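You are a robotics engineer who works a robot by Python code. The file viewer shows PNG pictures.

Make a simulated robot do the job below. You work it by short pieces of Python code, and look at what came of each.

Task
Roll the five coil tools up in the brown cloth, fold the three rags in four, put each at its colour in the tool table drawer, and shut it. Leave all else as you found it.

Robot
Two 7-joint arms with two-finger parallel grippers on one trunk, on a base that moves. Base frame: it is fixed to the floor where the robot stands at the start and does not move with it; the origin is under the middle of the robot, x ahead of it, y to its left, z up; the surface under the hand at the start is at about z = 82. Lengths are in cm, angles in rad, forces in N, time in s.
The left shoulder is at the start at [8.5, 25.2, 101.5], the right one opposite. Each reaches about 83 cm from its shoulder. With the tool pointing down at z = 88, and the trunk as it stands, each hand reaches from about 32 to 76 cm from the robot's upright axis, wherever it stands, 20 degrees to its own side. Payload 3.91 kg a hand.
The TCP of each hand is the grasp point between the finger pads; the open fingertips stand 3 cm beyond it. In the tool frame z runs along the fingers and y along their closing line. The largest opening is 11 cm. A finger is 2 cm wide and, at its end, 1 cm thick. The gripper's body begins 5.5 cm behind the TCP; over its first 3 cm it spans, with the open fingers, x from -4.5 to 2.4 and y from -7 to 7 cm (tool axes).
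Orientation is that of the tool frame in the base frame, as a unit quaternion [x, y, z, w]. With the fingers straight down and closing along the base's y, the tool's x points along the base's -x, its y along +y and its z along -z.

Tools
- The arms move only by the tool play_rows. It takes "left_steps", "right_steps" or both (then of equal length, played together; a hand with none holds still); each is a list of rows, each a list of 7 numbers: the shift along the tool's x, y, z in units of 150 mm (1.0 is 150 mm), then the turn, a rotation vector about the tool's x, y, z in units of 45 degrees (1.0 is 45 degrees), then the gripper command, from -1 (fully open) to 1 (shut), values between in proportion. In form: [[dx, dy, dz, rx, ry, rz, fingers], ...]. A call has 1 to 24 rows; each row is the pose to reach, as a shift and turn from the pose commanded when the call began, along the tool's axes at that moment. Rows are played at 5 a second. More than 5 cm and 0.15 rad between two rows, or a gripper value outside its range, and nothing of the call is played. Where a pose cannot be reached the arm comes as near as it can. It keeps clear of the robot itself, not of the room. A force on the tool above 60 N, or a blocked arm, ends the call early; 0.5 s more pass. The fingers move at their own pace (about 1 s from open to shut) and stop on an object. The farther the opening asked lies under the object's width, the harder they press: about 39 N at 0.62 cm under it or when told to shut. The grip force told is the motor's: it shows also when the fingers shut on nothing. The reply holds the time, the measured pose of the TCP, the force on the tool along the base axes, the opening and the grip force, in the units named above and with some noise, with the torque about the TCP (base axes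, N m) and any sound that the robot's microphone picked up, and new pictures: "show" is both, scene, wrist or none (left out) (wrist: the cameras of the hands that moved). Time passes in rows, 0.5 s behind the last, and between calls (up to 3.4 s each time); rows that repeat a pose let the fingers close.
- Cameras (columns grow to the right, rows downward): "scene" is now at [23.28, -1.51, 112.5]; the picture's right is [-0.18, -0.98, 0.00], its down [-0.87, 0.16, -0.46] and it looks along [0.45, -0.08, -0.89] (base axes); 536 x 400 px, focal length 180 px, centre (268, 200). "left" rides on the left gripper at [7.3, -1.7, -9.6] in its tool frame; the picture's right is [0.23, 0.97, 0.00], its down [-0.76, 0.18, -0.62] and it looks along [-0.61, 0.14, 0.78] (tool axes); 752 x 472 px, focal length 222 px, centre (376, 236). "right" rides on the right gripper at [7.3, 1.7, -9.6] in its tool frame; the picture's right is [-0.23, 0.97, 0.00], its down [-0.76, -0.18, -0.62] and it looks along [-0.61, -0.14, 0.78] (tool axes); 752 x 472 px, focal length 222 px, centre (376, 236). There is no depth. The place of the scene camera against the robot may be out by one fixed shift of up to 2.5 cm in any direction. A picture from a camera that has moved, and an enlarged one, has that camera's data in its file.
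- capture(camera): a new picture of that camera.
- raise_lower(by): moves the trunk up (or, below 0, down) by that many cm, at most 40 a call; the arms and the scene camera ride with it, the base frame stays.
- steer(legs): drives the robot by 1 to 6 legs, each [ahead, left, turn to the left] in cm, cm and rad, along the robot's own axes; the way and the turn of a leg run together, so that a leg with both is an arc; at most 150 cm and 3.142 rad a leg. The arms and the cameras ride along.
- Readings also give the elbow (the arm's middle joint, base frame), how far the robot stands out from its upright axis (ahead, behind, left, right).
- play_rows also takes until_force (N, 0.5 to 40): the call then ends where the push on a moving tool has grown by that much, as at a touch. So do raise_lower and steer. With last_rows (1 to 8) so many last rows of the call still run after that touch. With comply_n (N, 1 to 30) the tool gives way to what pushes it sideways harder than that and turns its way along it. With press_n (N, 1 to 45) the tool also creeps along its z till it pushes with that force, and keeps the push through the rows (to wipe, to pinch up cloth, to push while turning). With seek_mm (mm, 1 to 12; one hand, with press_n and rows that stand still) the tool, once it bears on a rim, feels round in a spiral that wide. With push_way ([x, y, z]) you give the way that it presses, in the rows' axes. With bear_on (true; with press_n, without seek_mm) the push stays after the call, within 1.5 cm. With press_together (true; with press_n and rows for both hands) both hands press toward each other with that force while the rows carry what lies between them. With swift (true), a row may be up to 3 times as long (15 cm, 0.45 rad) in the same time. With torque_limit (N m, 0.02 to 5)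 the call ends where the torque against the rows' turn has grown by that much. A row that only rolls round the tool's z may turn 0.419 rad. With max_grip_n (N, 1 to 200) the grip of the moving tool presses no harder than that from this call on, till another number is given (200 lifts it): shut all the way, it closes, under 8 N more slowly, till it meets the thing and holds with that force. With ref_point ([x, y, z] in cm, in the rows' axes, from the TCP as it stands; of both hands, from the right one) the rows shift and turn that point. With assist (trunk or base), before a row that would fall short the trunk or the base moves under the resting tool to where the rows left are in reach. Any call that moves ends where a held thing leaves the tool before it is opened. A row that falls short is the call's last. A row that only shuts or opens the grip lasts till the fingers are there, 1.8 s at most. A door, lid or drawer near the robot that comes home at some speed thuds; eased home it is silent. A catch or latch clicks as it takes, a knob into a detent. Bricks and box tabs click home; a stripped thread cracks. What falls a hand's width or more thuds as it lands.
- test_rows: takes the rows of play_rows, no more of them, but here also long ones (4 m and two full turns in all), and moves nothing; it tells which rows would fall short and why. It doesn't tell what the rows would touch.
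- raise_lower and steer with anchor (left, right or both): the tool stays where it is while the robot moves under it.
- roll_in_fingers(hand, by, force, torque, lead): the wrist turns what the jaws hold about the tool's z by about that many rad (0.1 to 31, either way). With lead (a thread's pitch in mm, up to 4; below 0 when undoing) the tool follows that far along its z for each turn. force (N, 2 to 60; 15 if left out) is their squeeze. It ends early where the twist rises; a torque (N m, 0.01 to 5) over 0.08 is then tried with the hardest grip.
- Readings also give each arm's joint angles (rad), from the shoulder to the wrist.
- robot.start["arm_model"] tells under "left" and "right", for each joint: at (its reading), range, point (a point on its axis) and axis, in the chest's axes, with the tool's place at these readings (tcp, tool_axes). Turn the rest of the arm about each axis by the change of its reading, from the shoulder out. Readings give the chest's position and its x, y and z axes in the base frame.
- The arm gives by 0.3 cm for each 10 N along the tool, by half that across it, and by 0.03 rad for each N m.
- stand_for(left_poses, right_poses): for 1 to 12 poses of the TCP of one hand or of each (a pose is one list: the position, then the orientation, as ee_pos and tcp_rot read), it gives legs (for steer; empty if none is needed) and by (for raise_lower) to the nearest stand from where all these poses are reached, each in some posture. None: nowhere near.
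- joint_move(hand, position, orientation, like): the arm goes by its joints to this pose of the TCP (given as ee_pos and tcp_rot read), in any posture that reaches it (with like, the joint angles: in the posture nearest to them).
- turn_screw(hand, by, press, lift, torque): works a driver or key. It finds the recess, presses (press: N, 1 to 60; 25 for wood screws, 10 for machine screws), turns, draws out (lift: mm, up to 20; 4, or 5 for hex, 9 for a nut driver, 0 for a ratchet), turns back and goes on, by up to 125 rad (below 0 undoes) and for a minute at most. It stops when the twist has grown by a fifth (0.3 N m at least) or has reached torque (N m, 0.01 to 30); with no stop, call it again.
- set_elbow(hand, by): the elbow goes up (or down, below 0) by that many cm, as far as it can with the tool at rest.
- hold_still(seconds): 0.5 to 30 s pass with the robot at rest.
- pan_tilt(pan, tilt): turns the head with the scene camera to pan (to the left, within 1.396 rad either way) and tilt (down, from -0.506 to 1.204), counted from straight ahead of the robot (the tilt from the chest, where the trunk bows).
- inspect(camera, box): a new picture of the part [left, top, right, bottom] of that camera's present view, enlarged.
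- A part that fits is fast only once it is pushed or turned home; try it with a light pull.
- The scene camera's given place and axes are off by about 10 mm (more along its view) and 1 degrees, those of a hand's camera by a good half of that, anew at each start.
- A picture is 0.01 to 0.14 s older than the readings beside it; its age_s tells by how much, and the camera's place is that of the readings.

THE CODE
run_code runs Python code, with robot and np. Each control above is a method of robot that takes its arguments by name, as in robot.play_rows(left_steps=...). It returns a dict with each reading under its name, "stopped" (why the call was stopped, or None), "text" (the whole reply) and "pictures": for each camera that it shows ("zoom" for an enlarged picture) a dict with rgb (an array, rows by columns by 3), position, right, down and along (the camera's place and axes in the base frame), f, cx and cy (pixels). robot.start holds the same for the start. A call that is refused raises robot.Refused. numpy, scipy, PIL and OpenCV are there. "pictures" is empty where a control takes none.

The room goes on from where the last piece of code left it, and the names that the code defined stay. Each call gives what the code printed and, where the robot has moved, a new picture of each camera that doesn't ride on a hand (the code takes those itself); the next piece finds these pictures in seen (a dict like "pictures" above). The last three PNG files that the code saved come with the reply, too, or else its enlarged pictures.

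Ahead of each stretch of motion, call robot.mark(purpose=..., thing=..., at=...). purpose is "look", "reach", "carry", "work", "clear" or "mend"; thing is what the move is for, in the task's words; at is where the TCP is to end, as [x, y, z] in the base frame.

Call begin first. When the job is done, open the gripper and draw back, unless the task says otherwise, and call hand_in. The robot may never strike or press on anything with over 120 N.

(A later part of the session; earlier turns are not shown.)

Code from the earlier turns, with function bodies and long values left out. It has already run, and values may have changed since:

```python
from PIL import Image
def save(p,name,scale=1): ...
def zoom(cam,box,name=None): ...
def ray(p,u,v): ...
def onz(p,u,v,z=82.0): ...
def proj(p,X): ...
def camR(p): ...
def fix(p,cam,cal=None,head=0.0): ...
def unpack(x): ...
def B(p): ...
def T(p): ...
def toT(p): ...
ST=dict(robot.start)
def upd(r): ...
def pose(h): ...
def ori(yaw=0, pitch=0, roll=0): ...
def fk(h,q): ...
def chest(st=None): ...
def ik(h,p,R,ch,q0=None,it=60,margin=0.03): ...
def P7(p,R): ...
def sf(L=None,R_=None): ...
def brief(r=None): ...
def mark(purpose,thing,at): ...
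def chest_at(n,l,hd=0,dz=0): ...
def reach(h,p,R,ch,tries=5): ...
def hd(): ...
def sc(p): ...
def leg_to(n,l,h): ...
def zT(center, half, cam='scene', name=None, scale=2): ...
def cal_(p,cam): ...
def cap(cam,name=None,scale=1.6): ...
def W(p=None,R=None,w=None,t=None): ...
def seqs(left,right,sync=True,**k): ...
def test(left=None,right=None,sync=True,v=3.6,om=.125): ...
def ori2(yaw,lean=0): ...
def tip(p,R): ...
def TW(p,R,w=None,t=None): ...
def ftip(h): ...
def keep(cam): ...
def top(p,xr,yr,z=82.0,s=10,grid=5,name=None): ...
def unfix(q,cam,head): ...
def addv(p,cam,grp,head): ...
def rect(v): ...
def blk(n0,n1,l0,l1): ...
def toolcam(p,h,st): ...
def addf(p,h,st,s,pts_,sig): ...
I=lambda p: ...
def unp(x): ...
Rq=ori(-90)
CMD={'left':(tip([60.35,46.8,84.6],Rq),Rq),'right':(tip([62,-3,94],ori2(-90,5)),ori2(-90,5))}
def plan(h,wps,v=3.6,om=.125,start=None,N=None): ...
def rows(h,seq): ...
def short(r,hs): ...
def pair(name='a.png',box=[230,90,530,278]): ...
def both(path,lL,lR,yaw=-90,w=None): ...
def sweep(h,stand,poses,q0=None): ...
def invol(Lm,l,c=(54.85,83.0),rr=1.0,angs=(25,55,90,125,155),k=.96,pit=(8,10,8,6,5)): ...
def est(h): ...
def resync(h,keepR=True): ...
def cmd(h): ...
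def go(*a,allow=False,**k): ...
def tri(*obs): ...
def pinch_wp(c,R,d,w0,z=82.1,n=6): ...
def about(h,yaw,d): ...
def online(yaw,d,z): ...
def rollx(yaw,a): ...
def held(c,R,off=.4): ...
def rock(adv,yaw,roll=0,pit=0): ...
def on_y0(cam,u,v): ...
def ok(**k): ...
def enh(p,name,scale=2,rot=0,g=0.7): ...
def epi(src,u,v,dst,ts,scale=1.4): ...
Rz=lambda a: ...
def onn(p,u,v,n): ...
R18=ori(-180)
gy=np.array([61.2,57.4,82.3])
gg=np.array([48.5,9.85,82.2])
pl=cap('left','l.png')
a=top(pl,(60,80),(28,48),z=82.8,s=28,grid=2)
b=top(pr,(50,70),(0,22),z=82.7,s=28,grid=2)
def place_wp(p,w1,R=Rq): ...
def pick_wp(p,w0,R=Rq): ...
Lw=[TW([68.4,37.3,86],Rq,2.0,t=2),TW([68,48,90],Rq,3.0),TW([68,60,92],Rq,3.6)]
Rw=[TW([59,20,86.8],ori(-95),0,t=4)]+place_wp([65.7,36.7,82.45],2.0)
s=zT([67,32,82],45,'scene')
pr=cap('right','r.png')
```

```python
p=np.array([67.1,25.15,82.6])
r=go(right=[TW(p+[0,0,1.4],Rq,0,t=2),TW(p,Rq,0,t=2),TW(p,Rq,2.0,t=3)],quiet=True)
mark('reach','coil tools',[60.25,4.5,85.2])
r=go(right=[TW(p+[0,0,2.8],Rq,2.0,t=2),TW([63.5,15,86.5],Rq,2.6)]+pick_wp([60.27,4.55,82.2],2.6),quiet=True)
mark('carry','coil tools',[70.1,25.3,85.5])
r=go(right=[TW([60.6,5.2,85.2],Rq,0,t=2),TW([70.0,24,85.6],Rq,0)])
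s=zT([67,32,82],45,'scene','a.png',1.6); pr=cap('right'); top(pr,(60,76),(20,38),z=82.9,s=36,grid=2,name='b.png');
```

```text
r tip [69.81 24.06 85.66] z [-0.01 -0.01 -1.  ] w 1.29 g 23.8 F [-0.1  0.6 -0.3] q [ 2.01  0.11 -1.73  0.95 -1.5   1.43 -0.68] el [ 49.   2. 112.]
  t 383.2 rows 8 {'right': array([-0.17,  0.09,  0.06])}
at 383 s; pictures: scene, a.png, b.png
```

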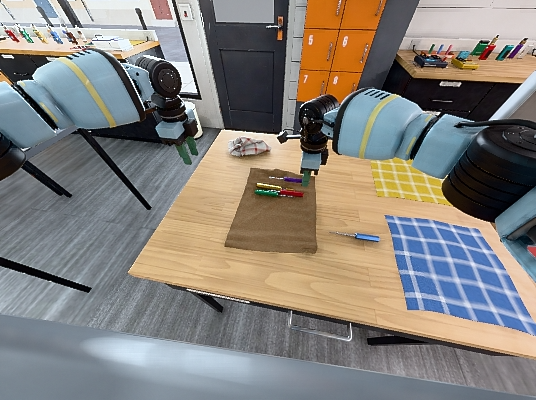

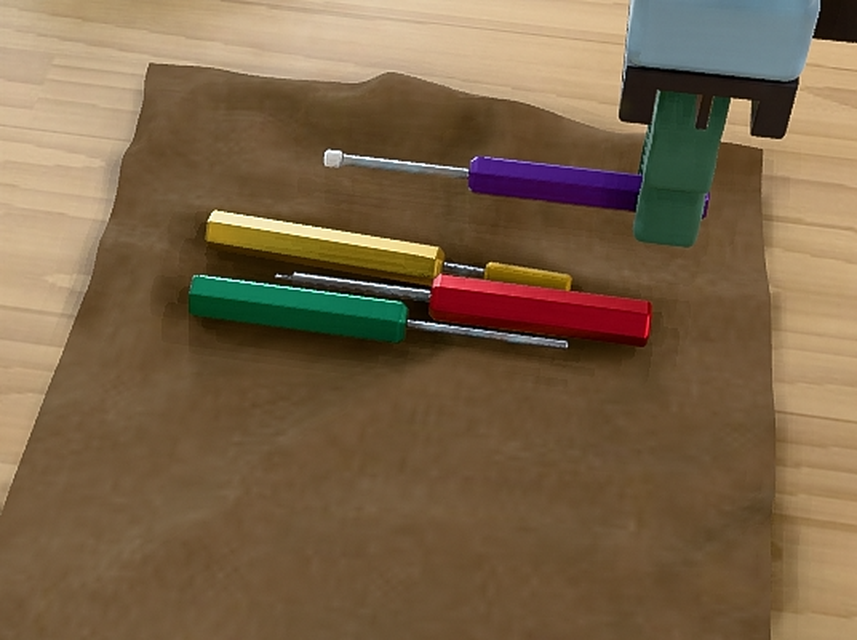

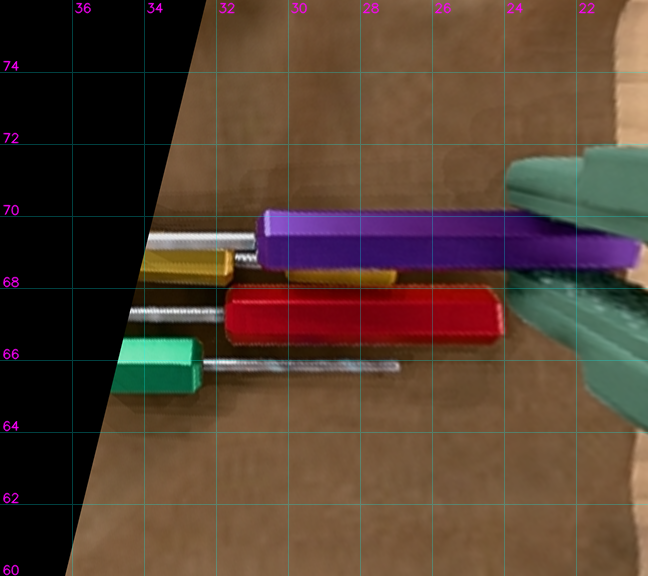

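```python
p=np.array([70.25,25.15,82.55])
r=go(right=[TW(p+[0,0,1.5],Rq,0,t=2),TW(p,Rq,0,t=2),TW(p,Rq,1.8,t=3)],quiet=True)
mark('reach','coil tools',[54.75,4.5,85.2])
r=go(right=[TW(p+[0,0,3.0],Rq,1.8,t=2),TW([62,15,86.8],Rq,2.8)]+pick_wp([54.8,4.55,82.2],2.8),quiet=True)
mark('carry','coil tools',[64.4,25.3,85.5])
p=np.array([64.45,25.3,82.55])
r=go(right=[TW([55.2,5.2,85.2],Rq,0,t=2),TW([64.0,23.5,85.4],Rq,0),TW(p+[0,0,1.2],Rq,0,t=2),TW(p,Rq,0,t=2),TW(p,Rq,2.0,t=3)])
s=zT([67,32,82],45,'scene','a.png',1.6); pr=cap('right'); top(s,(60,76),(18,46),z=82.9,s=36,grid=2,name='b.png');
```

```text
r tip [64.35 25.19 82.52] z [-0.01 -0.01 -1.  ] w 2.28 g 0.1 F [-0.6 -1.  -0.5] q [ 2.    0.19 -1.78  1.24 -1.54  1.36 -0.46] el [ 48.  -0. 111.]
  t 392.2 rows 15 {'right': array([-0.08, -0.08, -0.03])}
at 392 s; pictures: scene, a.png, b.png
```

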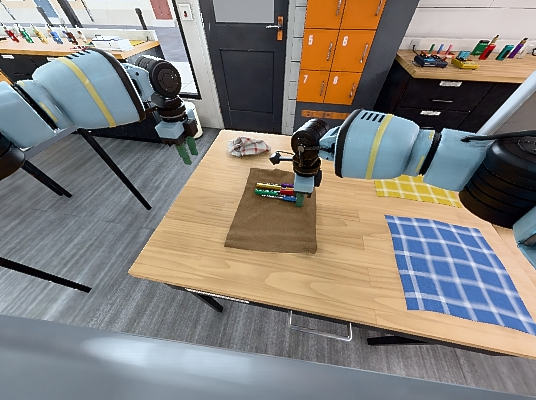

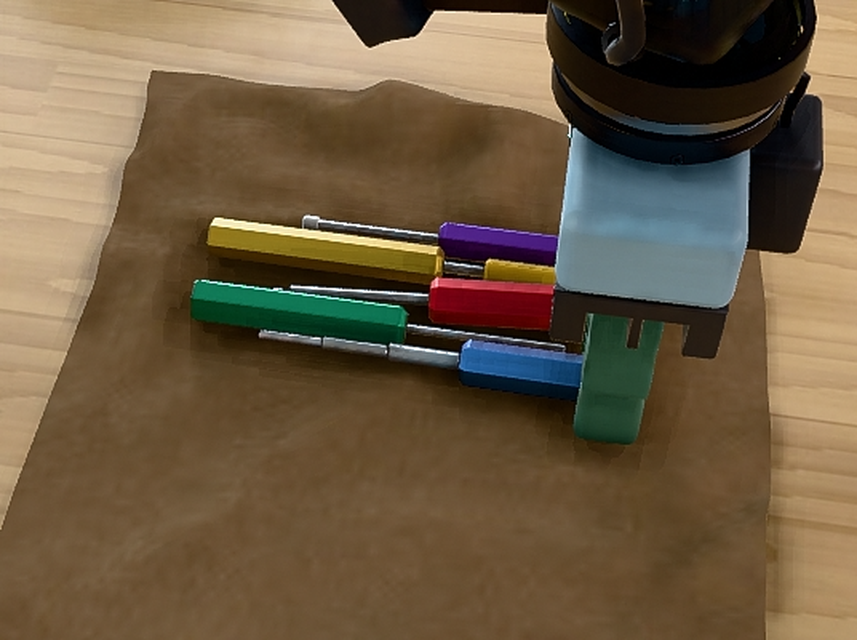

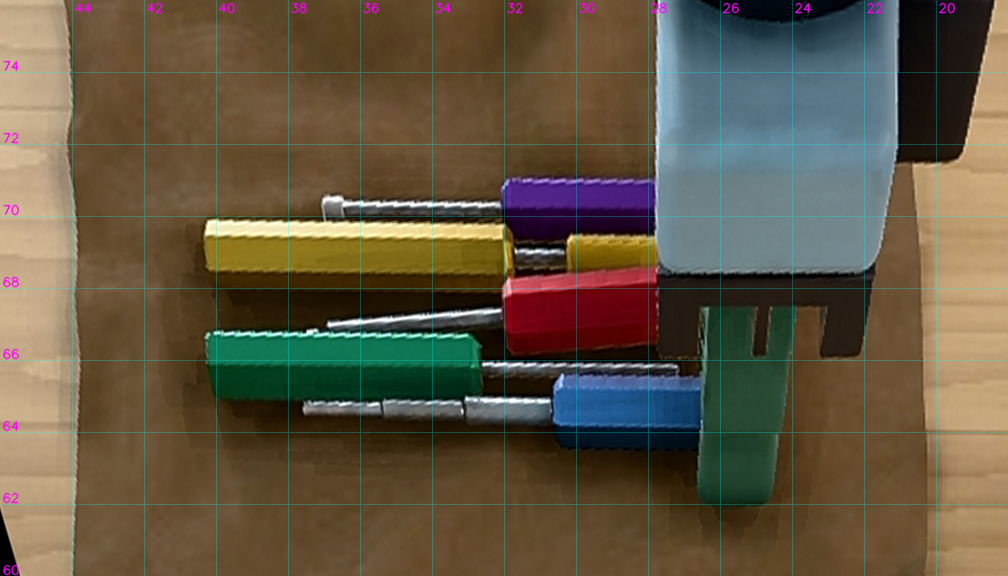

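```python
mark('work','coil tools',[67.1,29.7,85.6])
c=np.array([67.1,29.6,82.6])
r=go(right=[TW([64.45,25.3,85.0],Rq,2.3,t=2),TW(c+[0,-1,2.6],Rq,8.8,t=3),TW(c,Rq,8.8,t=3),TW(c,Rq,7.4,t=2),TW(c,Rq,5.8,t=5)],max_grip_n=5)
s=zT([67,32,82],45,'scene','a.png',1.6); pr=cap('right','r.png')
```

```text
r tip [66.96 29.37 82.46] z [-0.01 -0.01 -1.  ] w 5.86 g 5.7 F [-0.3  0.4 -0.9] q [ 1.97  0.01 -1.76  0.95 -1.52  1.38 -0.57] el [ 48.   6. 110.]
  t 396.4 rows 15 {'right': array([-0.12, -0.2 , -0.14])}
at 396 s; pictures: scene, a.png, r.png
```

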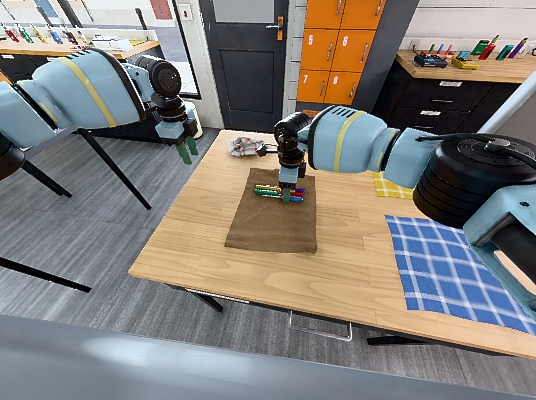

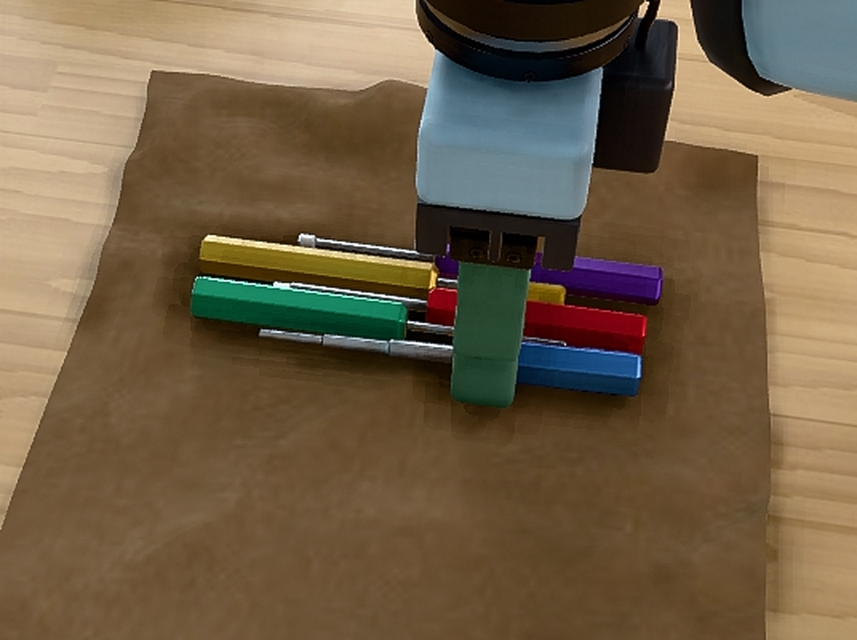

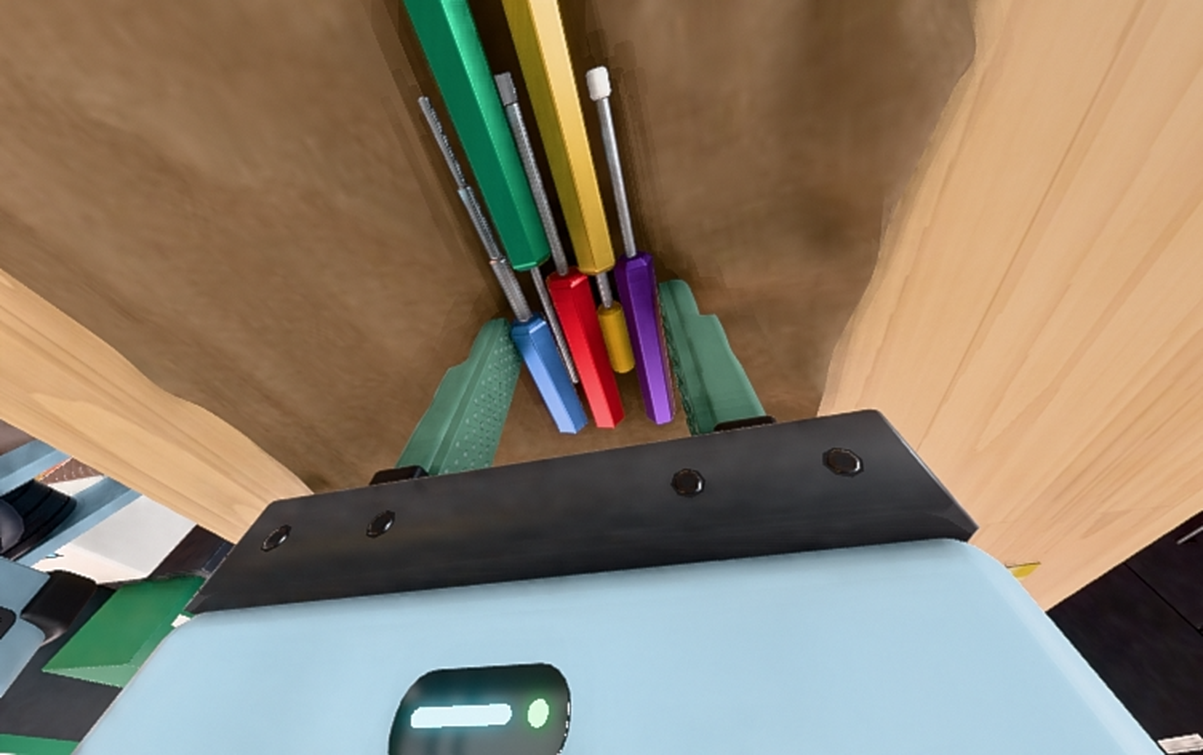

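```python
mark('reach','brown cloth',[75,22.3,89])
Rw=[TW(c,Rq,6.8,t=2),TW(c+[0,0,3],Rq,6.8,t=2),TW([74.5,22.3,86.5],Rq,3.3,t=5)]
Lw=[TW([70,54,91],Rq,3.3,t=4),TW([75,42.6,86.5],Rq,3.3,t=5)]
r=go(left=Lw,right=Rw,max_grip_n=200)
pl=cap('left'); pr=cap('right')
a=top(pl,(66,82),(32,50),z=82.2,s=34,grid=2); b=top(pr,(66,82),(14,32),z=82.2,s=34,grid=2); Image.fromarray(np.hstack([a,b])).save('a.png'); pair('b.png')
```

```text
l tip [75.1  42.52 86.31] z [-0.  0. -1.] w 3.37 g 0.0 F [ 0.  -0.1 -0.4] q [ 1.98  0.02 -1.63  0.46  1.6  -1.48 -1.19] el [ 46.  51. 111.]
r tip [74.46 22.05 86.22] z [-0.01 -0.01 -1.  ] w 3.25 g 0.0 F [-0.7  0.2 -0.2] q [ 2.   -0.01 -1.71  0.57 -1.48  1.47 -0.94] el [ 48.   6. 111.]
  t 398.7 rows 9 {'left': array([ 0.1 , -0.08, -0.19]), 'right': array([-0.03, -0.24, -0.28])}
at 399 s; pictures: scene, a.png, b.png
```

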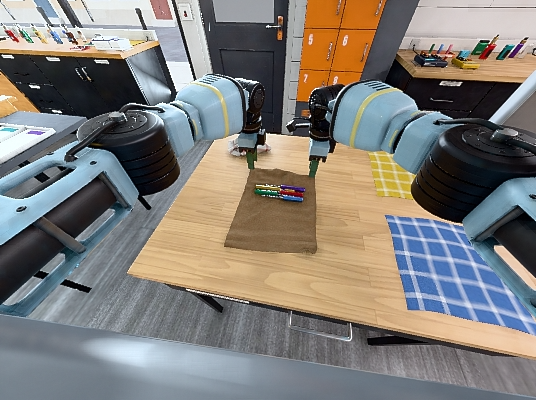

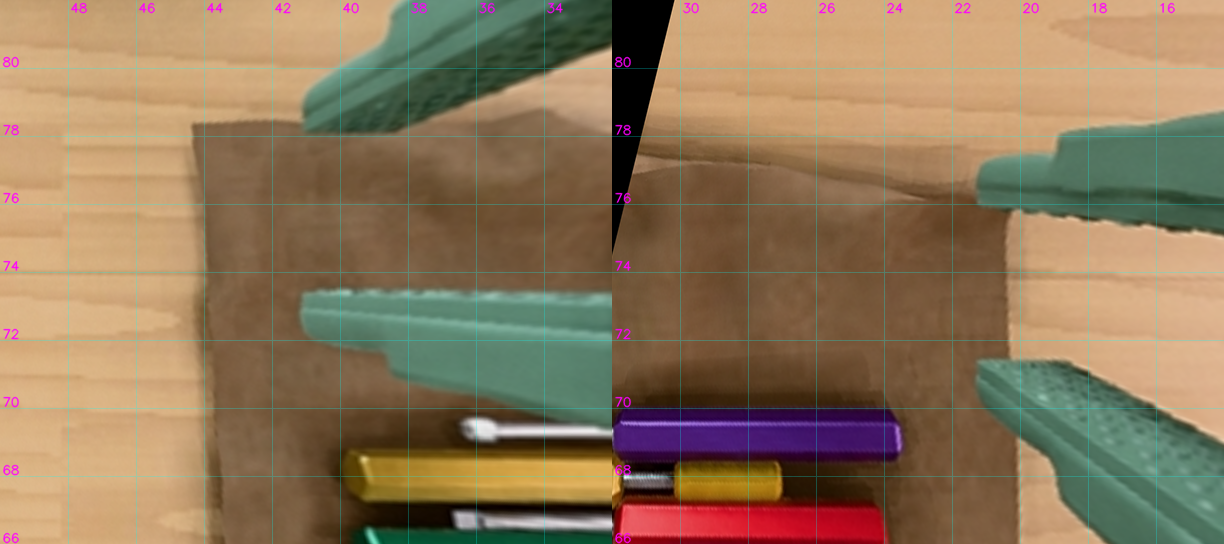

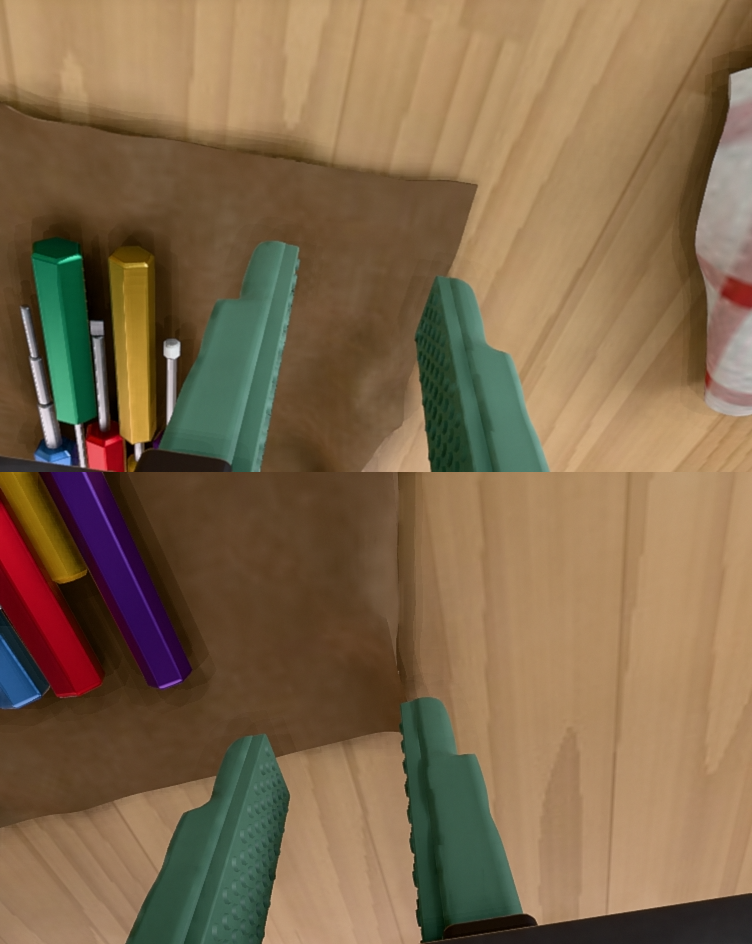

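```python
mark('reach','brown cloth',[74,43,85.1])
cL=[75.5,43.05]; cR=[75.7,21.7]
r=go(left=[TW(cL+[82.6],Rq,3.3)],right=[TW(cR+[82.6],Rq,3.6)],quiet=True,v=2)
r=go(left=pinch_wp(cL,Rq,[-1,0],3.3),right=pinch_wp(cR,Rq,[-1,0],3.6),press_n=7)
mark('work','brown cloth',[72,43,88])
r=go(**both([(73.0,84.3,5,0,3)],43.1,21.6))
pair('b.png'); s=zT([72,32,83],45,'scene','a.png',1.6)
```

```text
l tip [75.44 43.14 83.09] z [-0. -0. -1.] w 3.37 g 0.1 F [ 0.4 -0.3  0.7] q [ 1.92 -0.09 -1.6   0.22  1.56 -1.44 -1.32] el [ 45.  48. 109.]
r tip [75.49 21.8  82.98] z [-0.01 -0.   -1.  ] w 3.67 g 0.1 F [-0.3 -0.1  1. ] q [ 1.92 -0.18 -1.71  0.17 -1.47  1.44 -1.15] el [ 47.  12. 109.]
  > left hand out of reach, approached as far as the arm can: row 3 (row 3: the arm is stretched; short by 0.6 cm and 0.0 rad)
  > right hand out of reach, approached as far as the arm can: row 3 (row 3: the arm is stretched; short by 0.6 cm and 0.0 rad)
  t 399.8 rows 3 {'left': array([-0.06,  0.09,  0.49]), 'right': array([-0.19,  0.11,  0.38])}
Traceback (most recent call last):
  File "code121", line 3, in <module>
    r=go(left=[TW(cL+[82.6],Rq,3.3)],right=[TW(cR+[82.6],Rq,3.6)],quiet=True,v=2)
  File "code51", line 4, in go
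    r=_go(*a,**k)
  File "code33", line 21, in go
    if fell: raise RuntimeError('fell short')
             ^^^^^^^^^^^^^^^^^^^^^^^^^^^^^^^^
RuntimeError: fell short
at 400 s; pictures: scene
```

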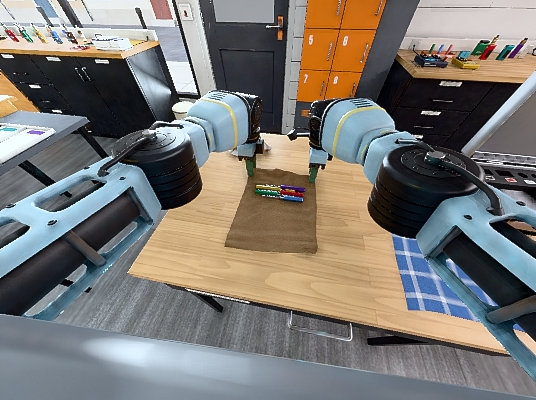

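```python
r=upd(robot.steer(legs=[leg_to(13.2,26.4,3.3)],anchor='both')); CMD.clear(); brief(r)
pl=cap('left'); pr=cap('right')
a=top(pl,(66,82),(32,50),z=82.2,s=34,grid=2); b=top(pr,(66,82),(14,32),z=82.2,s=34,grid=2); Image.fromarray(np.hstack([a,b])).save('a.png'); print(ftip('left'),ftip('right'))
```

```text
l p [75.52 43.05 86.  ] z [ 0.  0. -1.] y [1. 0. 0.] w 3.37 g 0.0 F [-0.4  0.3  0.6] q [ 1.92 -0.02 -1.6   0.37  1.55 -1.44 -1.25] el [ 46.  50. 109.]
r p [75.52 21.8  85.97] z [-0.01 -0.01 -1.  ] y [ 1.   -0.   -0.01] w 3.67 g 0.0 F [-0.2 -0.4 -0.7] q [ 1.92 -0.24 -1.71  0.05 -1.47  1.45 -1.22] el [ 46.  14. 108.]
t 400.9 base [ 7.8 26.2] 3.4 chest [ 12.2  26.4 114.1] [ 0.84 -0.29 -0.46] [-39.6, 11.8]
  > cut short: leg 1
[75.53 43.05 83.  ] [75.5  21.78 82.97]
at 401 s; pictures: scene, a.png
```

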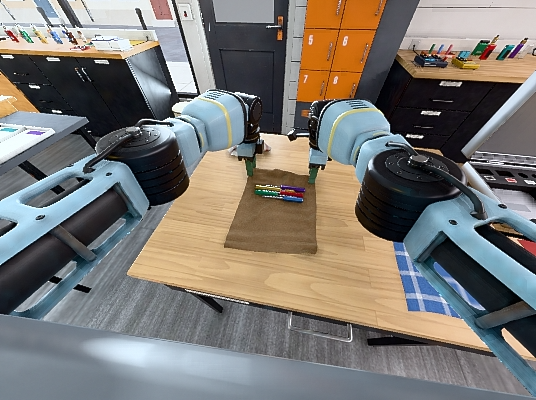

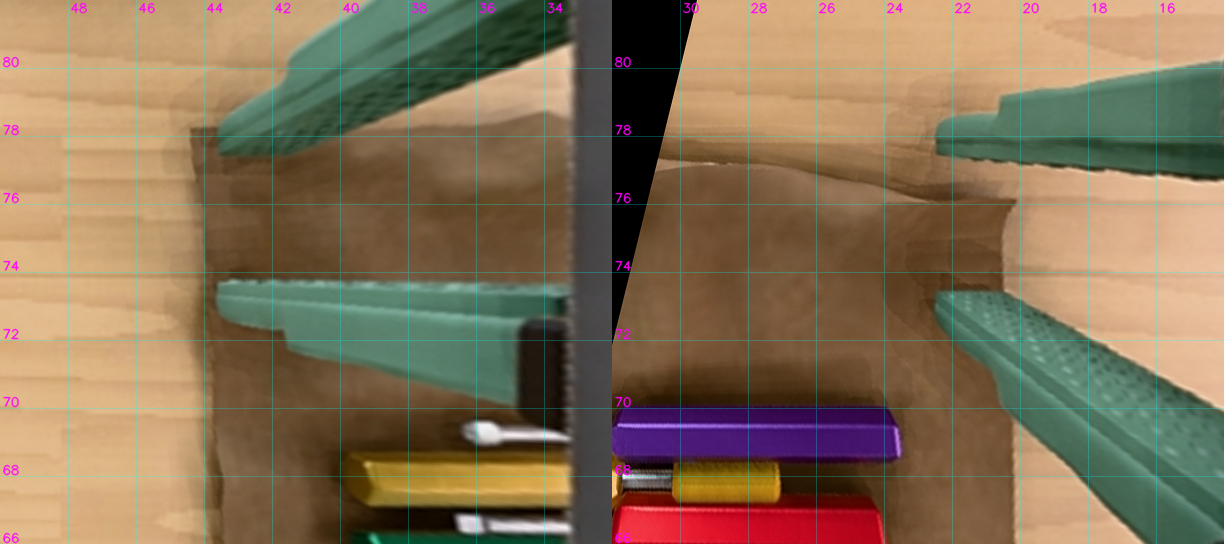

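```python
mark('reach','brown cloth',[75.5,43,85.6])
r=go(left=[TW([74.3,43,85.5],Rq,3.3),TW([69.6,42.7,86],Rq,3.3)],right=[TW([74.3,21.7,85.5],Rq,3.6),TW([69.8,21.4,86],Rq,3.6)],check=False)
r=upd(robot.steer(legs=[leg_to(13.7,26.5,3.4)])); CMD.clear(); brief(r)
pl=cap('left'); pr=cap('right')
a=top(pl,(66,82),(32,50),z=82.2,s=34,grid=2); b=top(pr,(66,82),(14,32),z=82.2,s=34,grid=2); Image.fromarray(np.hstack([a,b])).save('a.png'); print(ftip('left'),ftip('right'))
```

```text
l tip [74.37 43.05 85.34] z [ 0.  0. -1.] w 3.37 g 0.0 F [ 1.1 -0.8 -0.2] q [ 1.96  0.11 -1.59  0.65  1.54 -1.48 -1.09] el [ 46.  54. 110.]
r tip [75.51 21.77 83.32] z [-0.01 -0.   -1.  ] w 3.67 g 0.1 F [-0.3 -1.   0.4] q [ 1.92 -0.26 -1.71  0.02 -1.47  1.45 -1.23] el [ 46.  14. 109.]
  > right hand out of reach, approached as far as the arm can: row 1 (row 1: joint 4 at its end (1 is at the shoulder); short by 2.4 cm and 0.017 rad)
  t 401.5 rows 3 {'left': array([ 4.77,  0.34, -0.66]), 'right': array([ 5.74,  0.39, -2.68])}
Traceback (most recent call last):
  File "code123", line 2, in <module>
    r=go(left=[TW([74.3,43,85.5],Rq,3.3),TW([69.6,42.7,86],Rq,3.3)],right=[TW([74.3,21.7,85.5],Rq,3.6),TW([69.8,21.4,86],Rq,3.6)],check=False)
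  File "code51", line 4, in go
    r=_go(*a,**k)
  File "code33", line 21, in go
    if fell: raise RuntimeError('fell short')
             ^^^^^^^^^^^^^^^^^^^^^^^^^^^^^^^^
RuntimeError: fell short
at 402 s; pictures: scene
```

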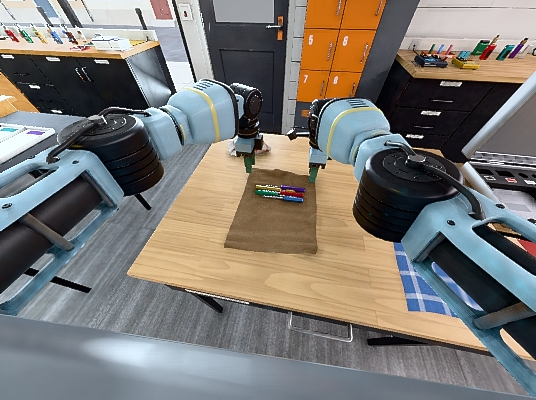

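```python
ch=chest(); q0=np.array(ST['right_joint angles'])
pt=tip([69.8,21.4,87.5],Rq)
q1,e,el=ik('right',pt,Rq,ch,[2.02,0.11,-1.73,0.95,-1.5,1.43,-0.68]); print(q1,e)
for s_ in np.linspace(0,1,11):
    x,Rx,P,A=fk('right',q0+(q1-q0)*s_); print(round(s_,1),np.round(ch[0]+ch[1]@(x+3*Rx[:,2]),1))
```

```text
[ 2.06  0.22 -1.72  1.08 -1.49  1.45 -0.66] 0.004027352634220459
0.0 [75.5 21.7 83.1]
0.1 [75.7 21.9 83.5]
0.2 [75.7 22.1 83.9]
0.3 [75.6 22.3 84.4]
0.4 [75.3 22.3 84.8]
0.5 [74.8 22.3 85.2]
0.6 [74.1 22.3 85.7]
0.7 [73.3 22.2 86.1]
0.8 [72.3 22.  86.6]
0.9 [71.1 21.7 87. ]
1.0 [69.8 21.4 87.5]
at 402 s; pictures: none, as the robot has not moved
```

```python
mark('mend','brown cloth',pt)
P=P7(pt,Rq)
r=upd(robot.joint_move(hand='right',position=P[:3],orientation=P[3:],like=[float(v) for v in q1])); CMD.clear(); brief(r)
r=go(left=[TW([69.6,42.7,87],Rq,3.3)],quiet=True)
mark('reach','brown cloth',[75.5,43,85.6])
r=upd(robot.steer(legs=[leg_to(13.7,26.5,3.4)])); CMD.clear(); brief(r)
pl=cap('left'); pr=cap('right')
a=top(pl,(66,82),(32,50),z=82.2,s=34,grid=2); b=top(pr,(66,82),(14,32),z=82.2,s=34,grid=2); Image.fromarray(np.hstack([a,b])).save('a.png'); print(ftip('left'),ftip('right'))
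```

```text
l p [74.37 43.05 88.34] z [ 0.  0. -1.] y [1. 0. 0.] w 3.37 g 0.0 F [-0.4  0.1 -0.3] q [ 1.96  0.11 -1.59  0.64  1.54 -1.48 -1.1 ] el [ 46.  54. 110.]
r p [69.83 21.34 90.58] z [ 0.  0. -1.] y [ 1. -0.  0.] w 3.67 g 0.0 F [-0.2 -0.2 -0.5] q [ 2.05  0.22 -1.72  1.08 -1.49  1.45 -0.65] el [ 49.  -1. 113.]
t 404.0 base [ 7.8 26.3] 3.4 chest [ 12.2  26.5 114.1] [ 0.84 -0.29 -0.46] [-39.6, 11.8]
l p [75.32 42.8  90.07] z [ 0.  0. -1.] y [ 1. -0.  0.] w 3.37 g 0.0 F [0.2 0.5 0.5] q [ 1.97  0.3  -1.58  1.08  1.52 -1.52 -0.85] el [ 50.  61. 111.]
r p [75.46 21.74 90.67] z [-0. -0. -1.] y [ 1. -0. -0.] w 3.67 g 0.0 F [ 0.8 -0.3  0.2] q [ 2.05  0.22 -1.72  1.07 -1.49  1.45 -0.66] el [ 55.  -1. 113.]
t 406.4 base [13.2 26.6] 3.1 chest [ 17.9  26.7 114.1] [ 0.84 -0.29 -0.46] [-39.6, 11.8]
[75.32 42.81 87.07] [75.45 21.74 87.67]
at 406 s; pictures: scene, a.png
```

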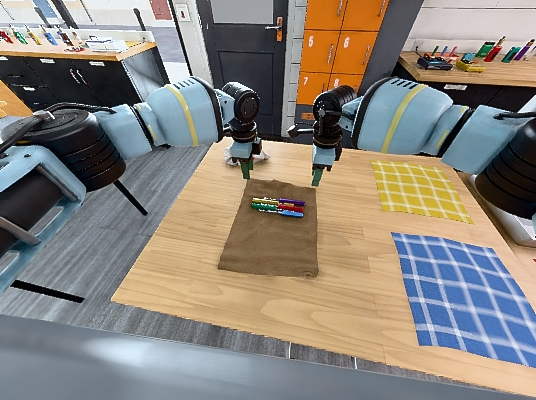

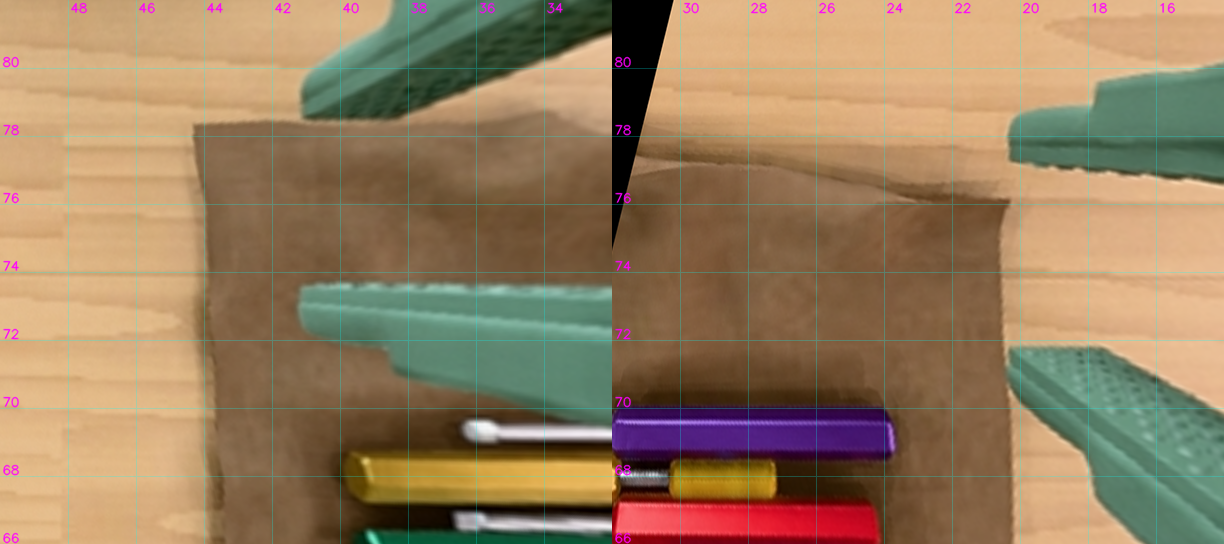

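```python
cL=[75.5,43.05]; cR=[75.45,21.7]
r=go(left=[TW(cL+[82.6],Rq,3.3)],right=[TW(cR+[82.6],Rq,3.6)],quiet=True,v=2)
r=go(left=pinch_wp(cL,Rq,[-1,0],3.3),right=pinch_wp(cR,Rq,[-1,0],3.6),press_n=7)
mark('work','brown cloth',[73,43,87.3])
r=go(**both([(73.0,84.3,5,0,3)],43.1,21.6))
pair('b.png'); s=zT([72,32,83],50,'scene','a.png',1.6)
```

```text
l tip [74.08 42.98 82.06] z [ 0.01 -0.   -1.  ] w 0.22 g 12.2 F [-0.4 -0.3  7.5] q [ 1.88  0.33 -1.58  1.13  1.46 -1.45 -0.82] el [ 50.  62. 108.]
r tip [74.09 21.74 82.13] z [ 0.  0. -1.] w 0.39 g 4.2 F [-0.8  0.3  6.2] q [ 1.97  0.23 -1.75  1.13 -1.55  1.36 -0.61] el [ 54.  -1. 110.]
  t 419.3 rows 11 {'left': array([ 0.06, -0.06, -0.04]), 'right': array([0.28, 0.02, 0.03])}
l tip [72.92 43.01 84.4 ] z [ 0.08  0.01 -1.  ] w 0.22 g 12.2 F [-0.1 -1.  -0.5] q [ 1.91  0.41 -1.58  1.33  1.4  -1.44 -0.7 ] el [ 49.  64. 109.]
r tip [72.86 21.53 84.17] z [ 0.09 -0.   -1.  ] w 0.2 g 39.2 F [-0.4  0.6  0. ] q [ 2.02  0.3  -1.76  1.32 -1.62  1.34 -0.48] el [ 54.  -3. 112.]
  t 420.3 rows 3 {'left': array([-0.05, -0.11,  0.1 ]), 'right': array([-0.13, -0.06, -0.13])}
at 420 s; pictures: scene, b.png, a.png
```

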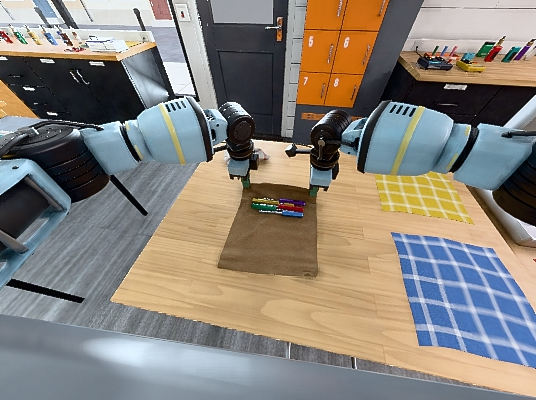

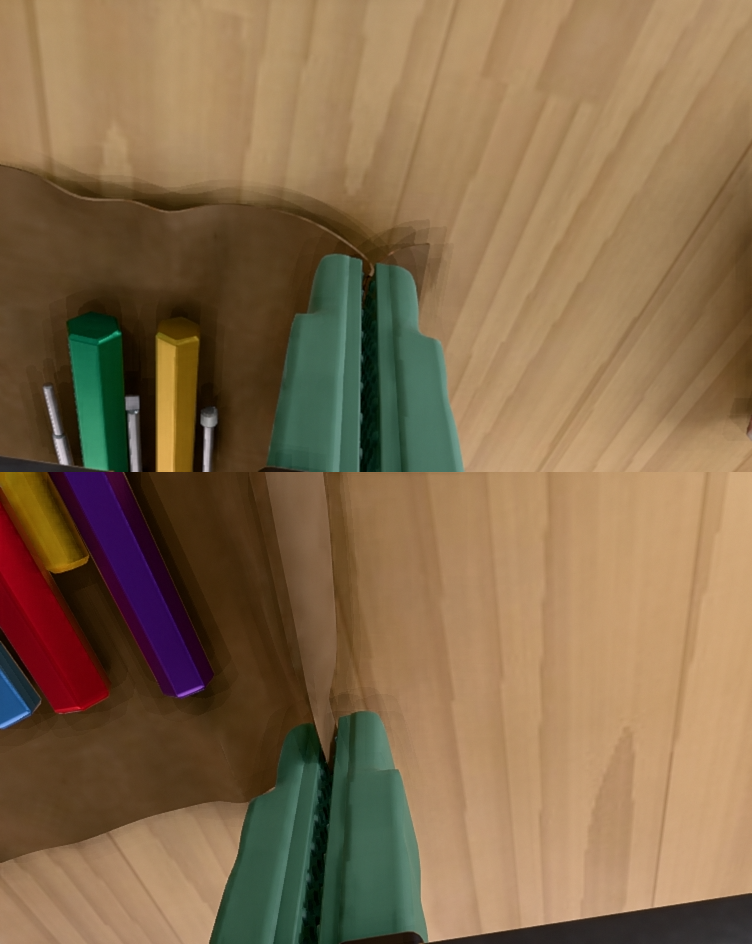

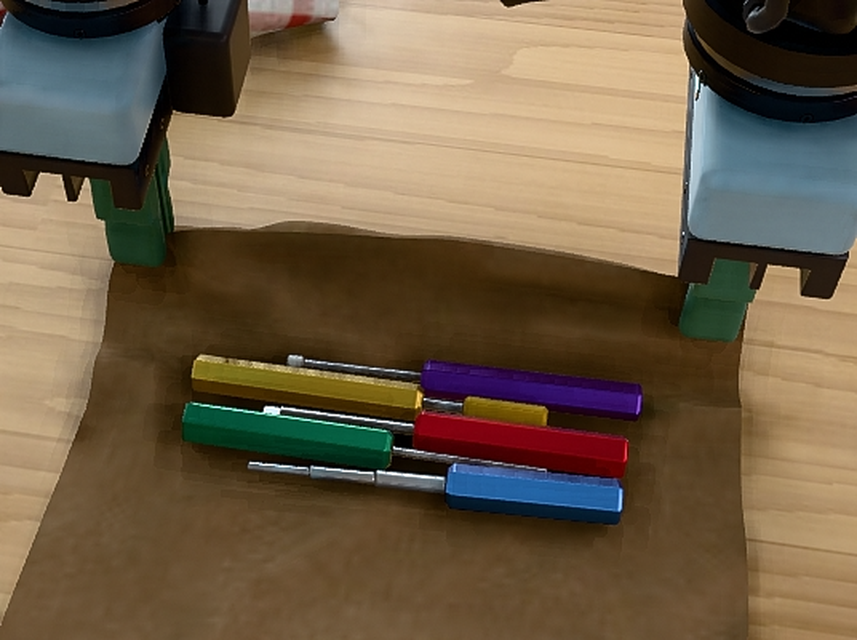

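```python
mark('work','brown cloth',[64.4,43,86.5])
r=go(**both([(71.8,85.7,12,0,2),(69.9,86.2,20,0,2),(67.8,85.5,30,0,2),(66.3,84.3,40,0,2)],43.1,21.5))
pair('b.png'); s=zT([68,32,83],50,'scene','a.png',1.6)
```

```text
l tip [66.2  42.97 84.55] z [ 0.64 -0.   -0.77] w 0.22 g 11.6 F [-0.2 -0.9 -0.2] q [ 1.83  0.69 -1.72  2.1   0.59 -1.34 -0.04] el [ 44.  72. 107.]
r tip [66.21 21.47 84.2 ] z [ 0.65 -0.   -0.76] w 0.2 g 39.4 F [ 1.  -0.3 -0.2] q [ 2.05  0.41 -1.98  2.04 -2.46  1.39  0.35] el [ 53.  -7. 113.]
  t 422.4 rows 8 {'left': array([-0.07, -0.12,  0.27]), 'right': array([-0.09, -0.02, -0.11])}
at 423 s; pictures: scene, b.png, a.png
```

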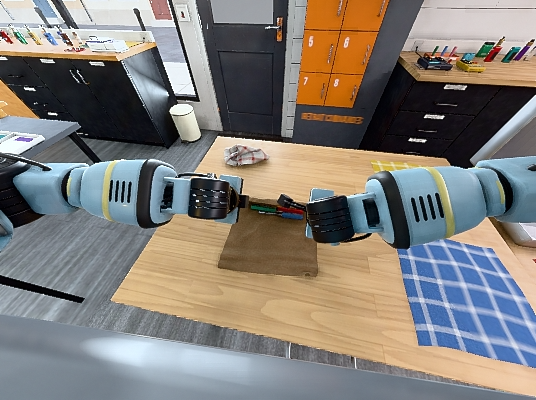

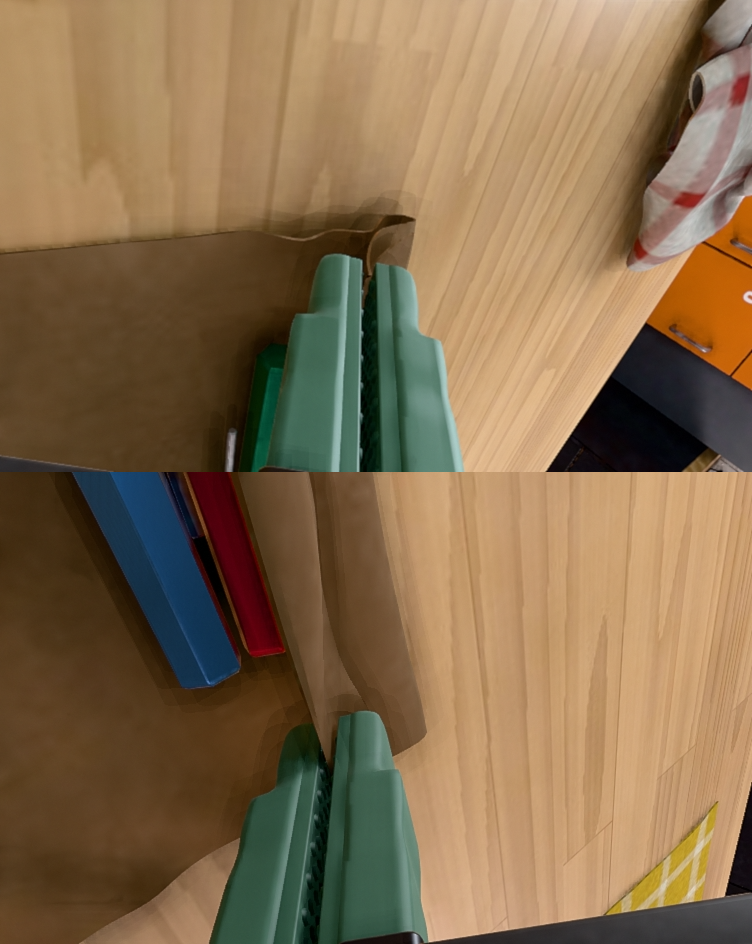

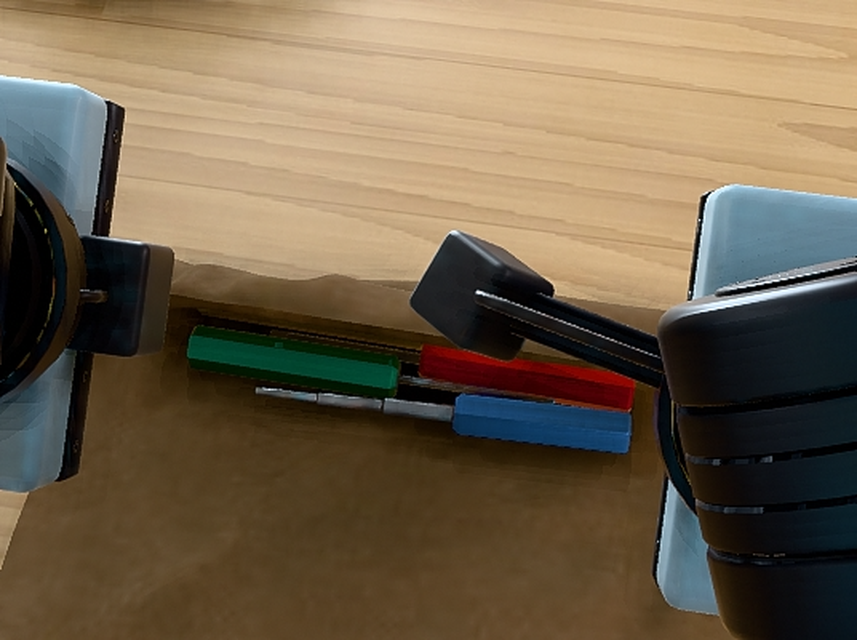

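```python
pl=cap('left'); pr=cap('right')
a=top(pl,(60,76),(32,50),z=83.2,s=34,grid=2); b=top(pr,(60,76),(14,32),z=83.2,s=34,grid=2); Image.fromarray(np.hstack([a,b])).save('a.png'); print(pl['position'],pr['position'])
zl=zT([68,43.5,83.3],60,'left'); enh(zl,'b.png',1.4)
```

```text
[57.29 50.51 93.16] [60.   28.49 95.1 ]
at 423 s; pictures: a.png, b.png
```

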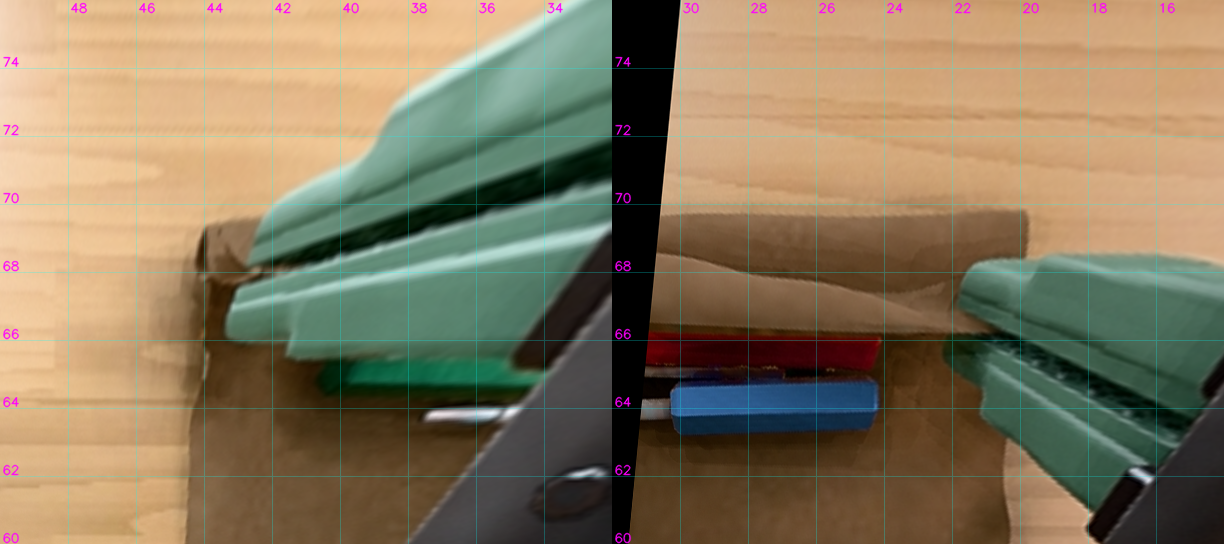

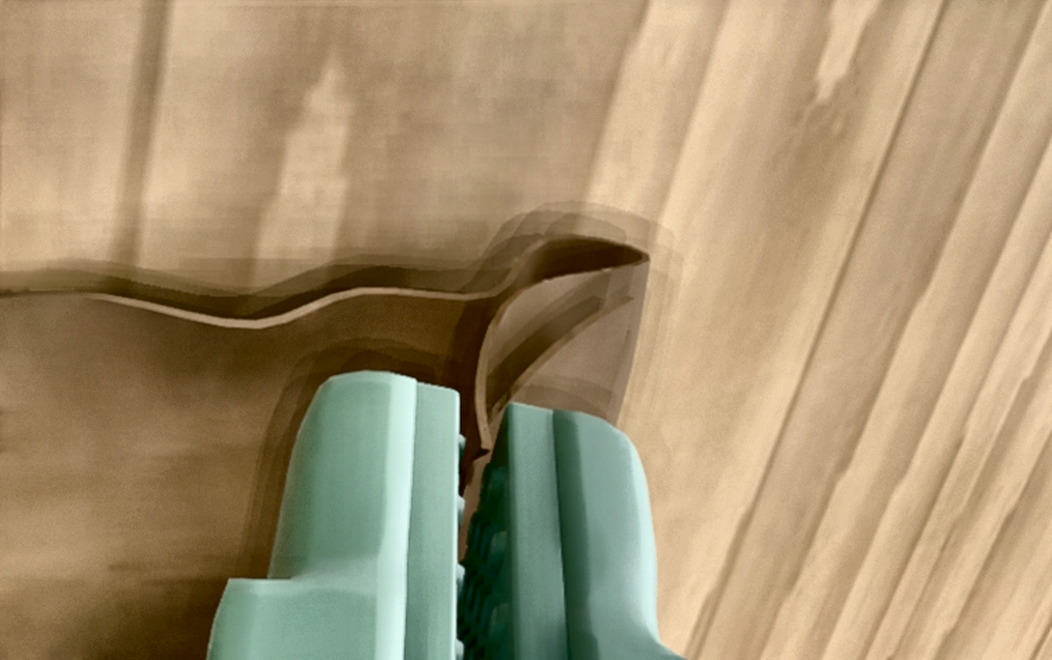

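```python
mark('clear','brown cloth',[58,43,88])
r=go(**both([(66.3,84.3,40,1.8,2),(61.5,84.3,40,1.8,4),(58,87,25,3.2,3)],43.1,21.5))
pair('b.png'); s=zT([66,32,83],50,'scene','a.png',1.8)
```

```text
l tip [57.7  42.93 87.05] z [ 0.41 -0.   -0.91] w 3.17 g 0.0 F [0.3 0.3 0.3] q [ 1.9   0.73 -1.64  2.28  0.96 -1.49 -0.04] el [ 44.  73. 109.]
r tip [57.76 21.69 87.05] z [ 0.43 -0.   -0.9 ] w 3.2 g 0.1 F [-0.3 -0.2  0. ] q [ 2.1   0.44 -1.84  2.2  -2.1   1.47  0.32] el [ 53.  -8. 114.]
  t 425.8 rows 9 {'left': array([-0.27, -0.16,  0.06]), 'right': array([-0.25,  0.19,  0.04])}
at 426 s; pictures: scene, b.png, a.png
```

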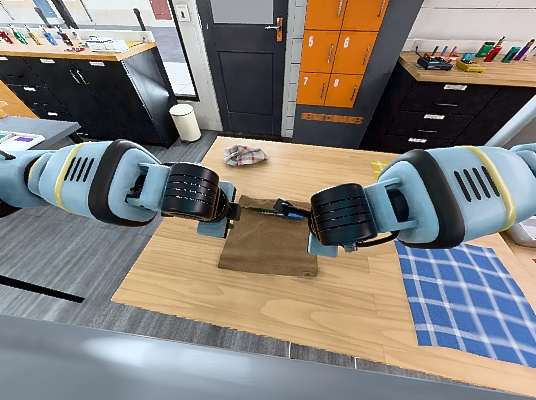

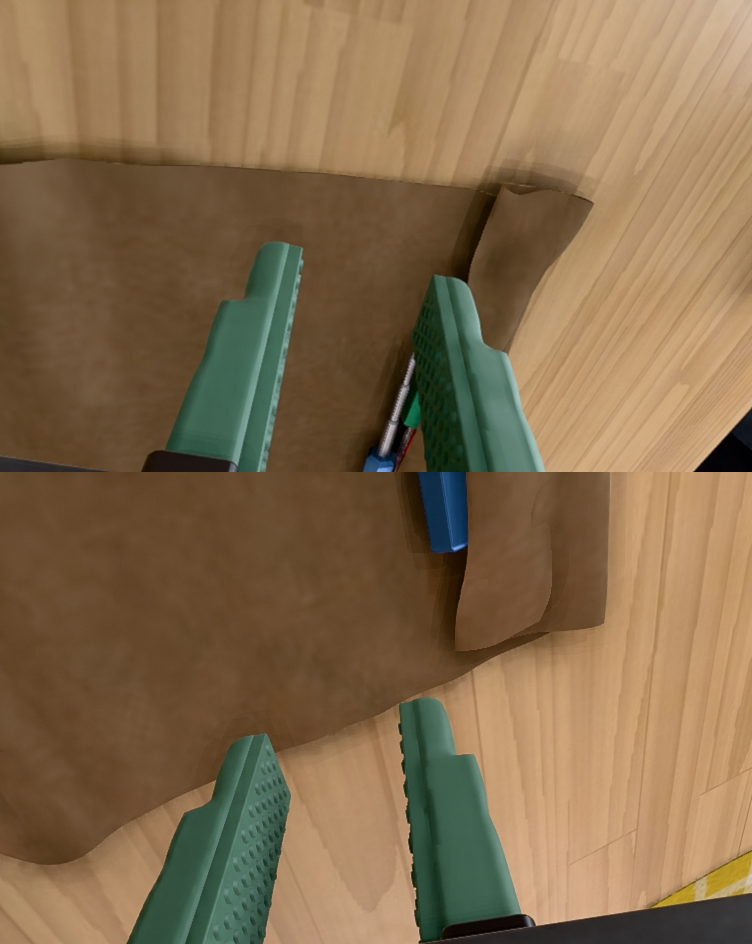

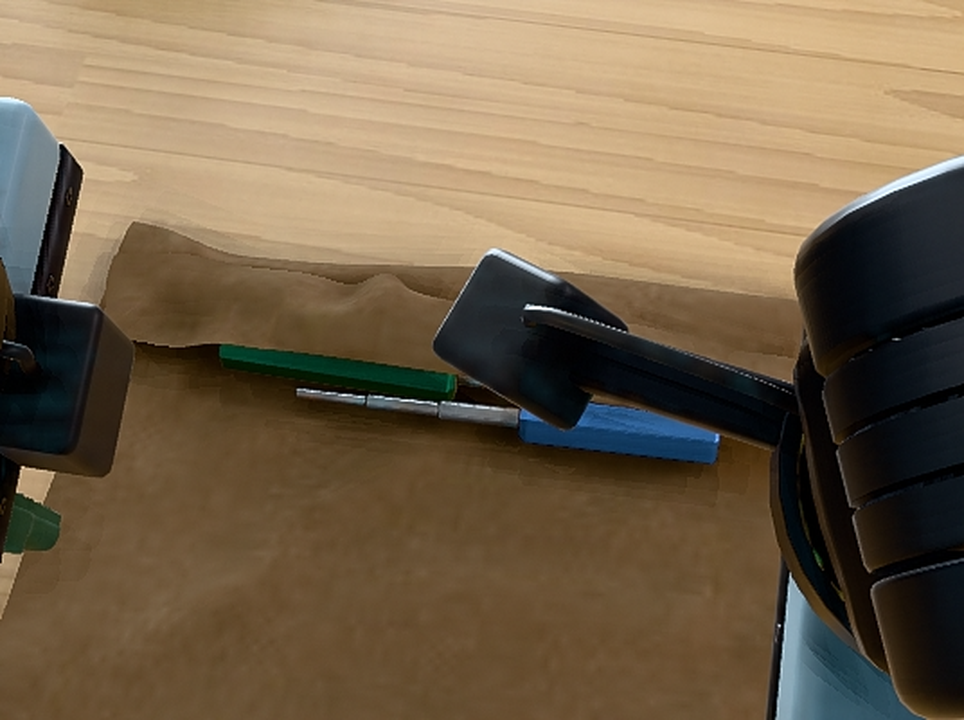

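```python
zl=zT([67,42,83.5],85,'left'); enh(zl,'a.png',1.4); zr=zT([67,23.5,83.5],100,'right'); enh(zr,'b.png',1.4); zs=zT([67,39,83.5],28,'scene'); enh(zs,'c.png',1.8)
```

```text
at 426 s; pictures: a.png, b.png, c.png
```

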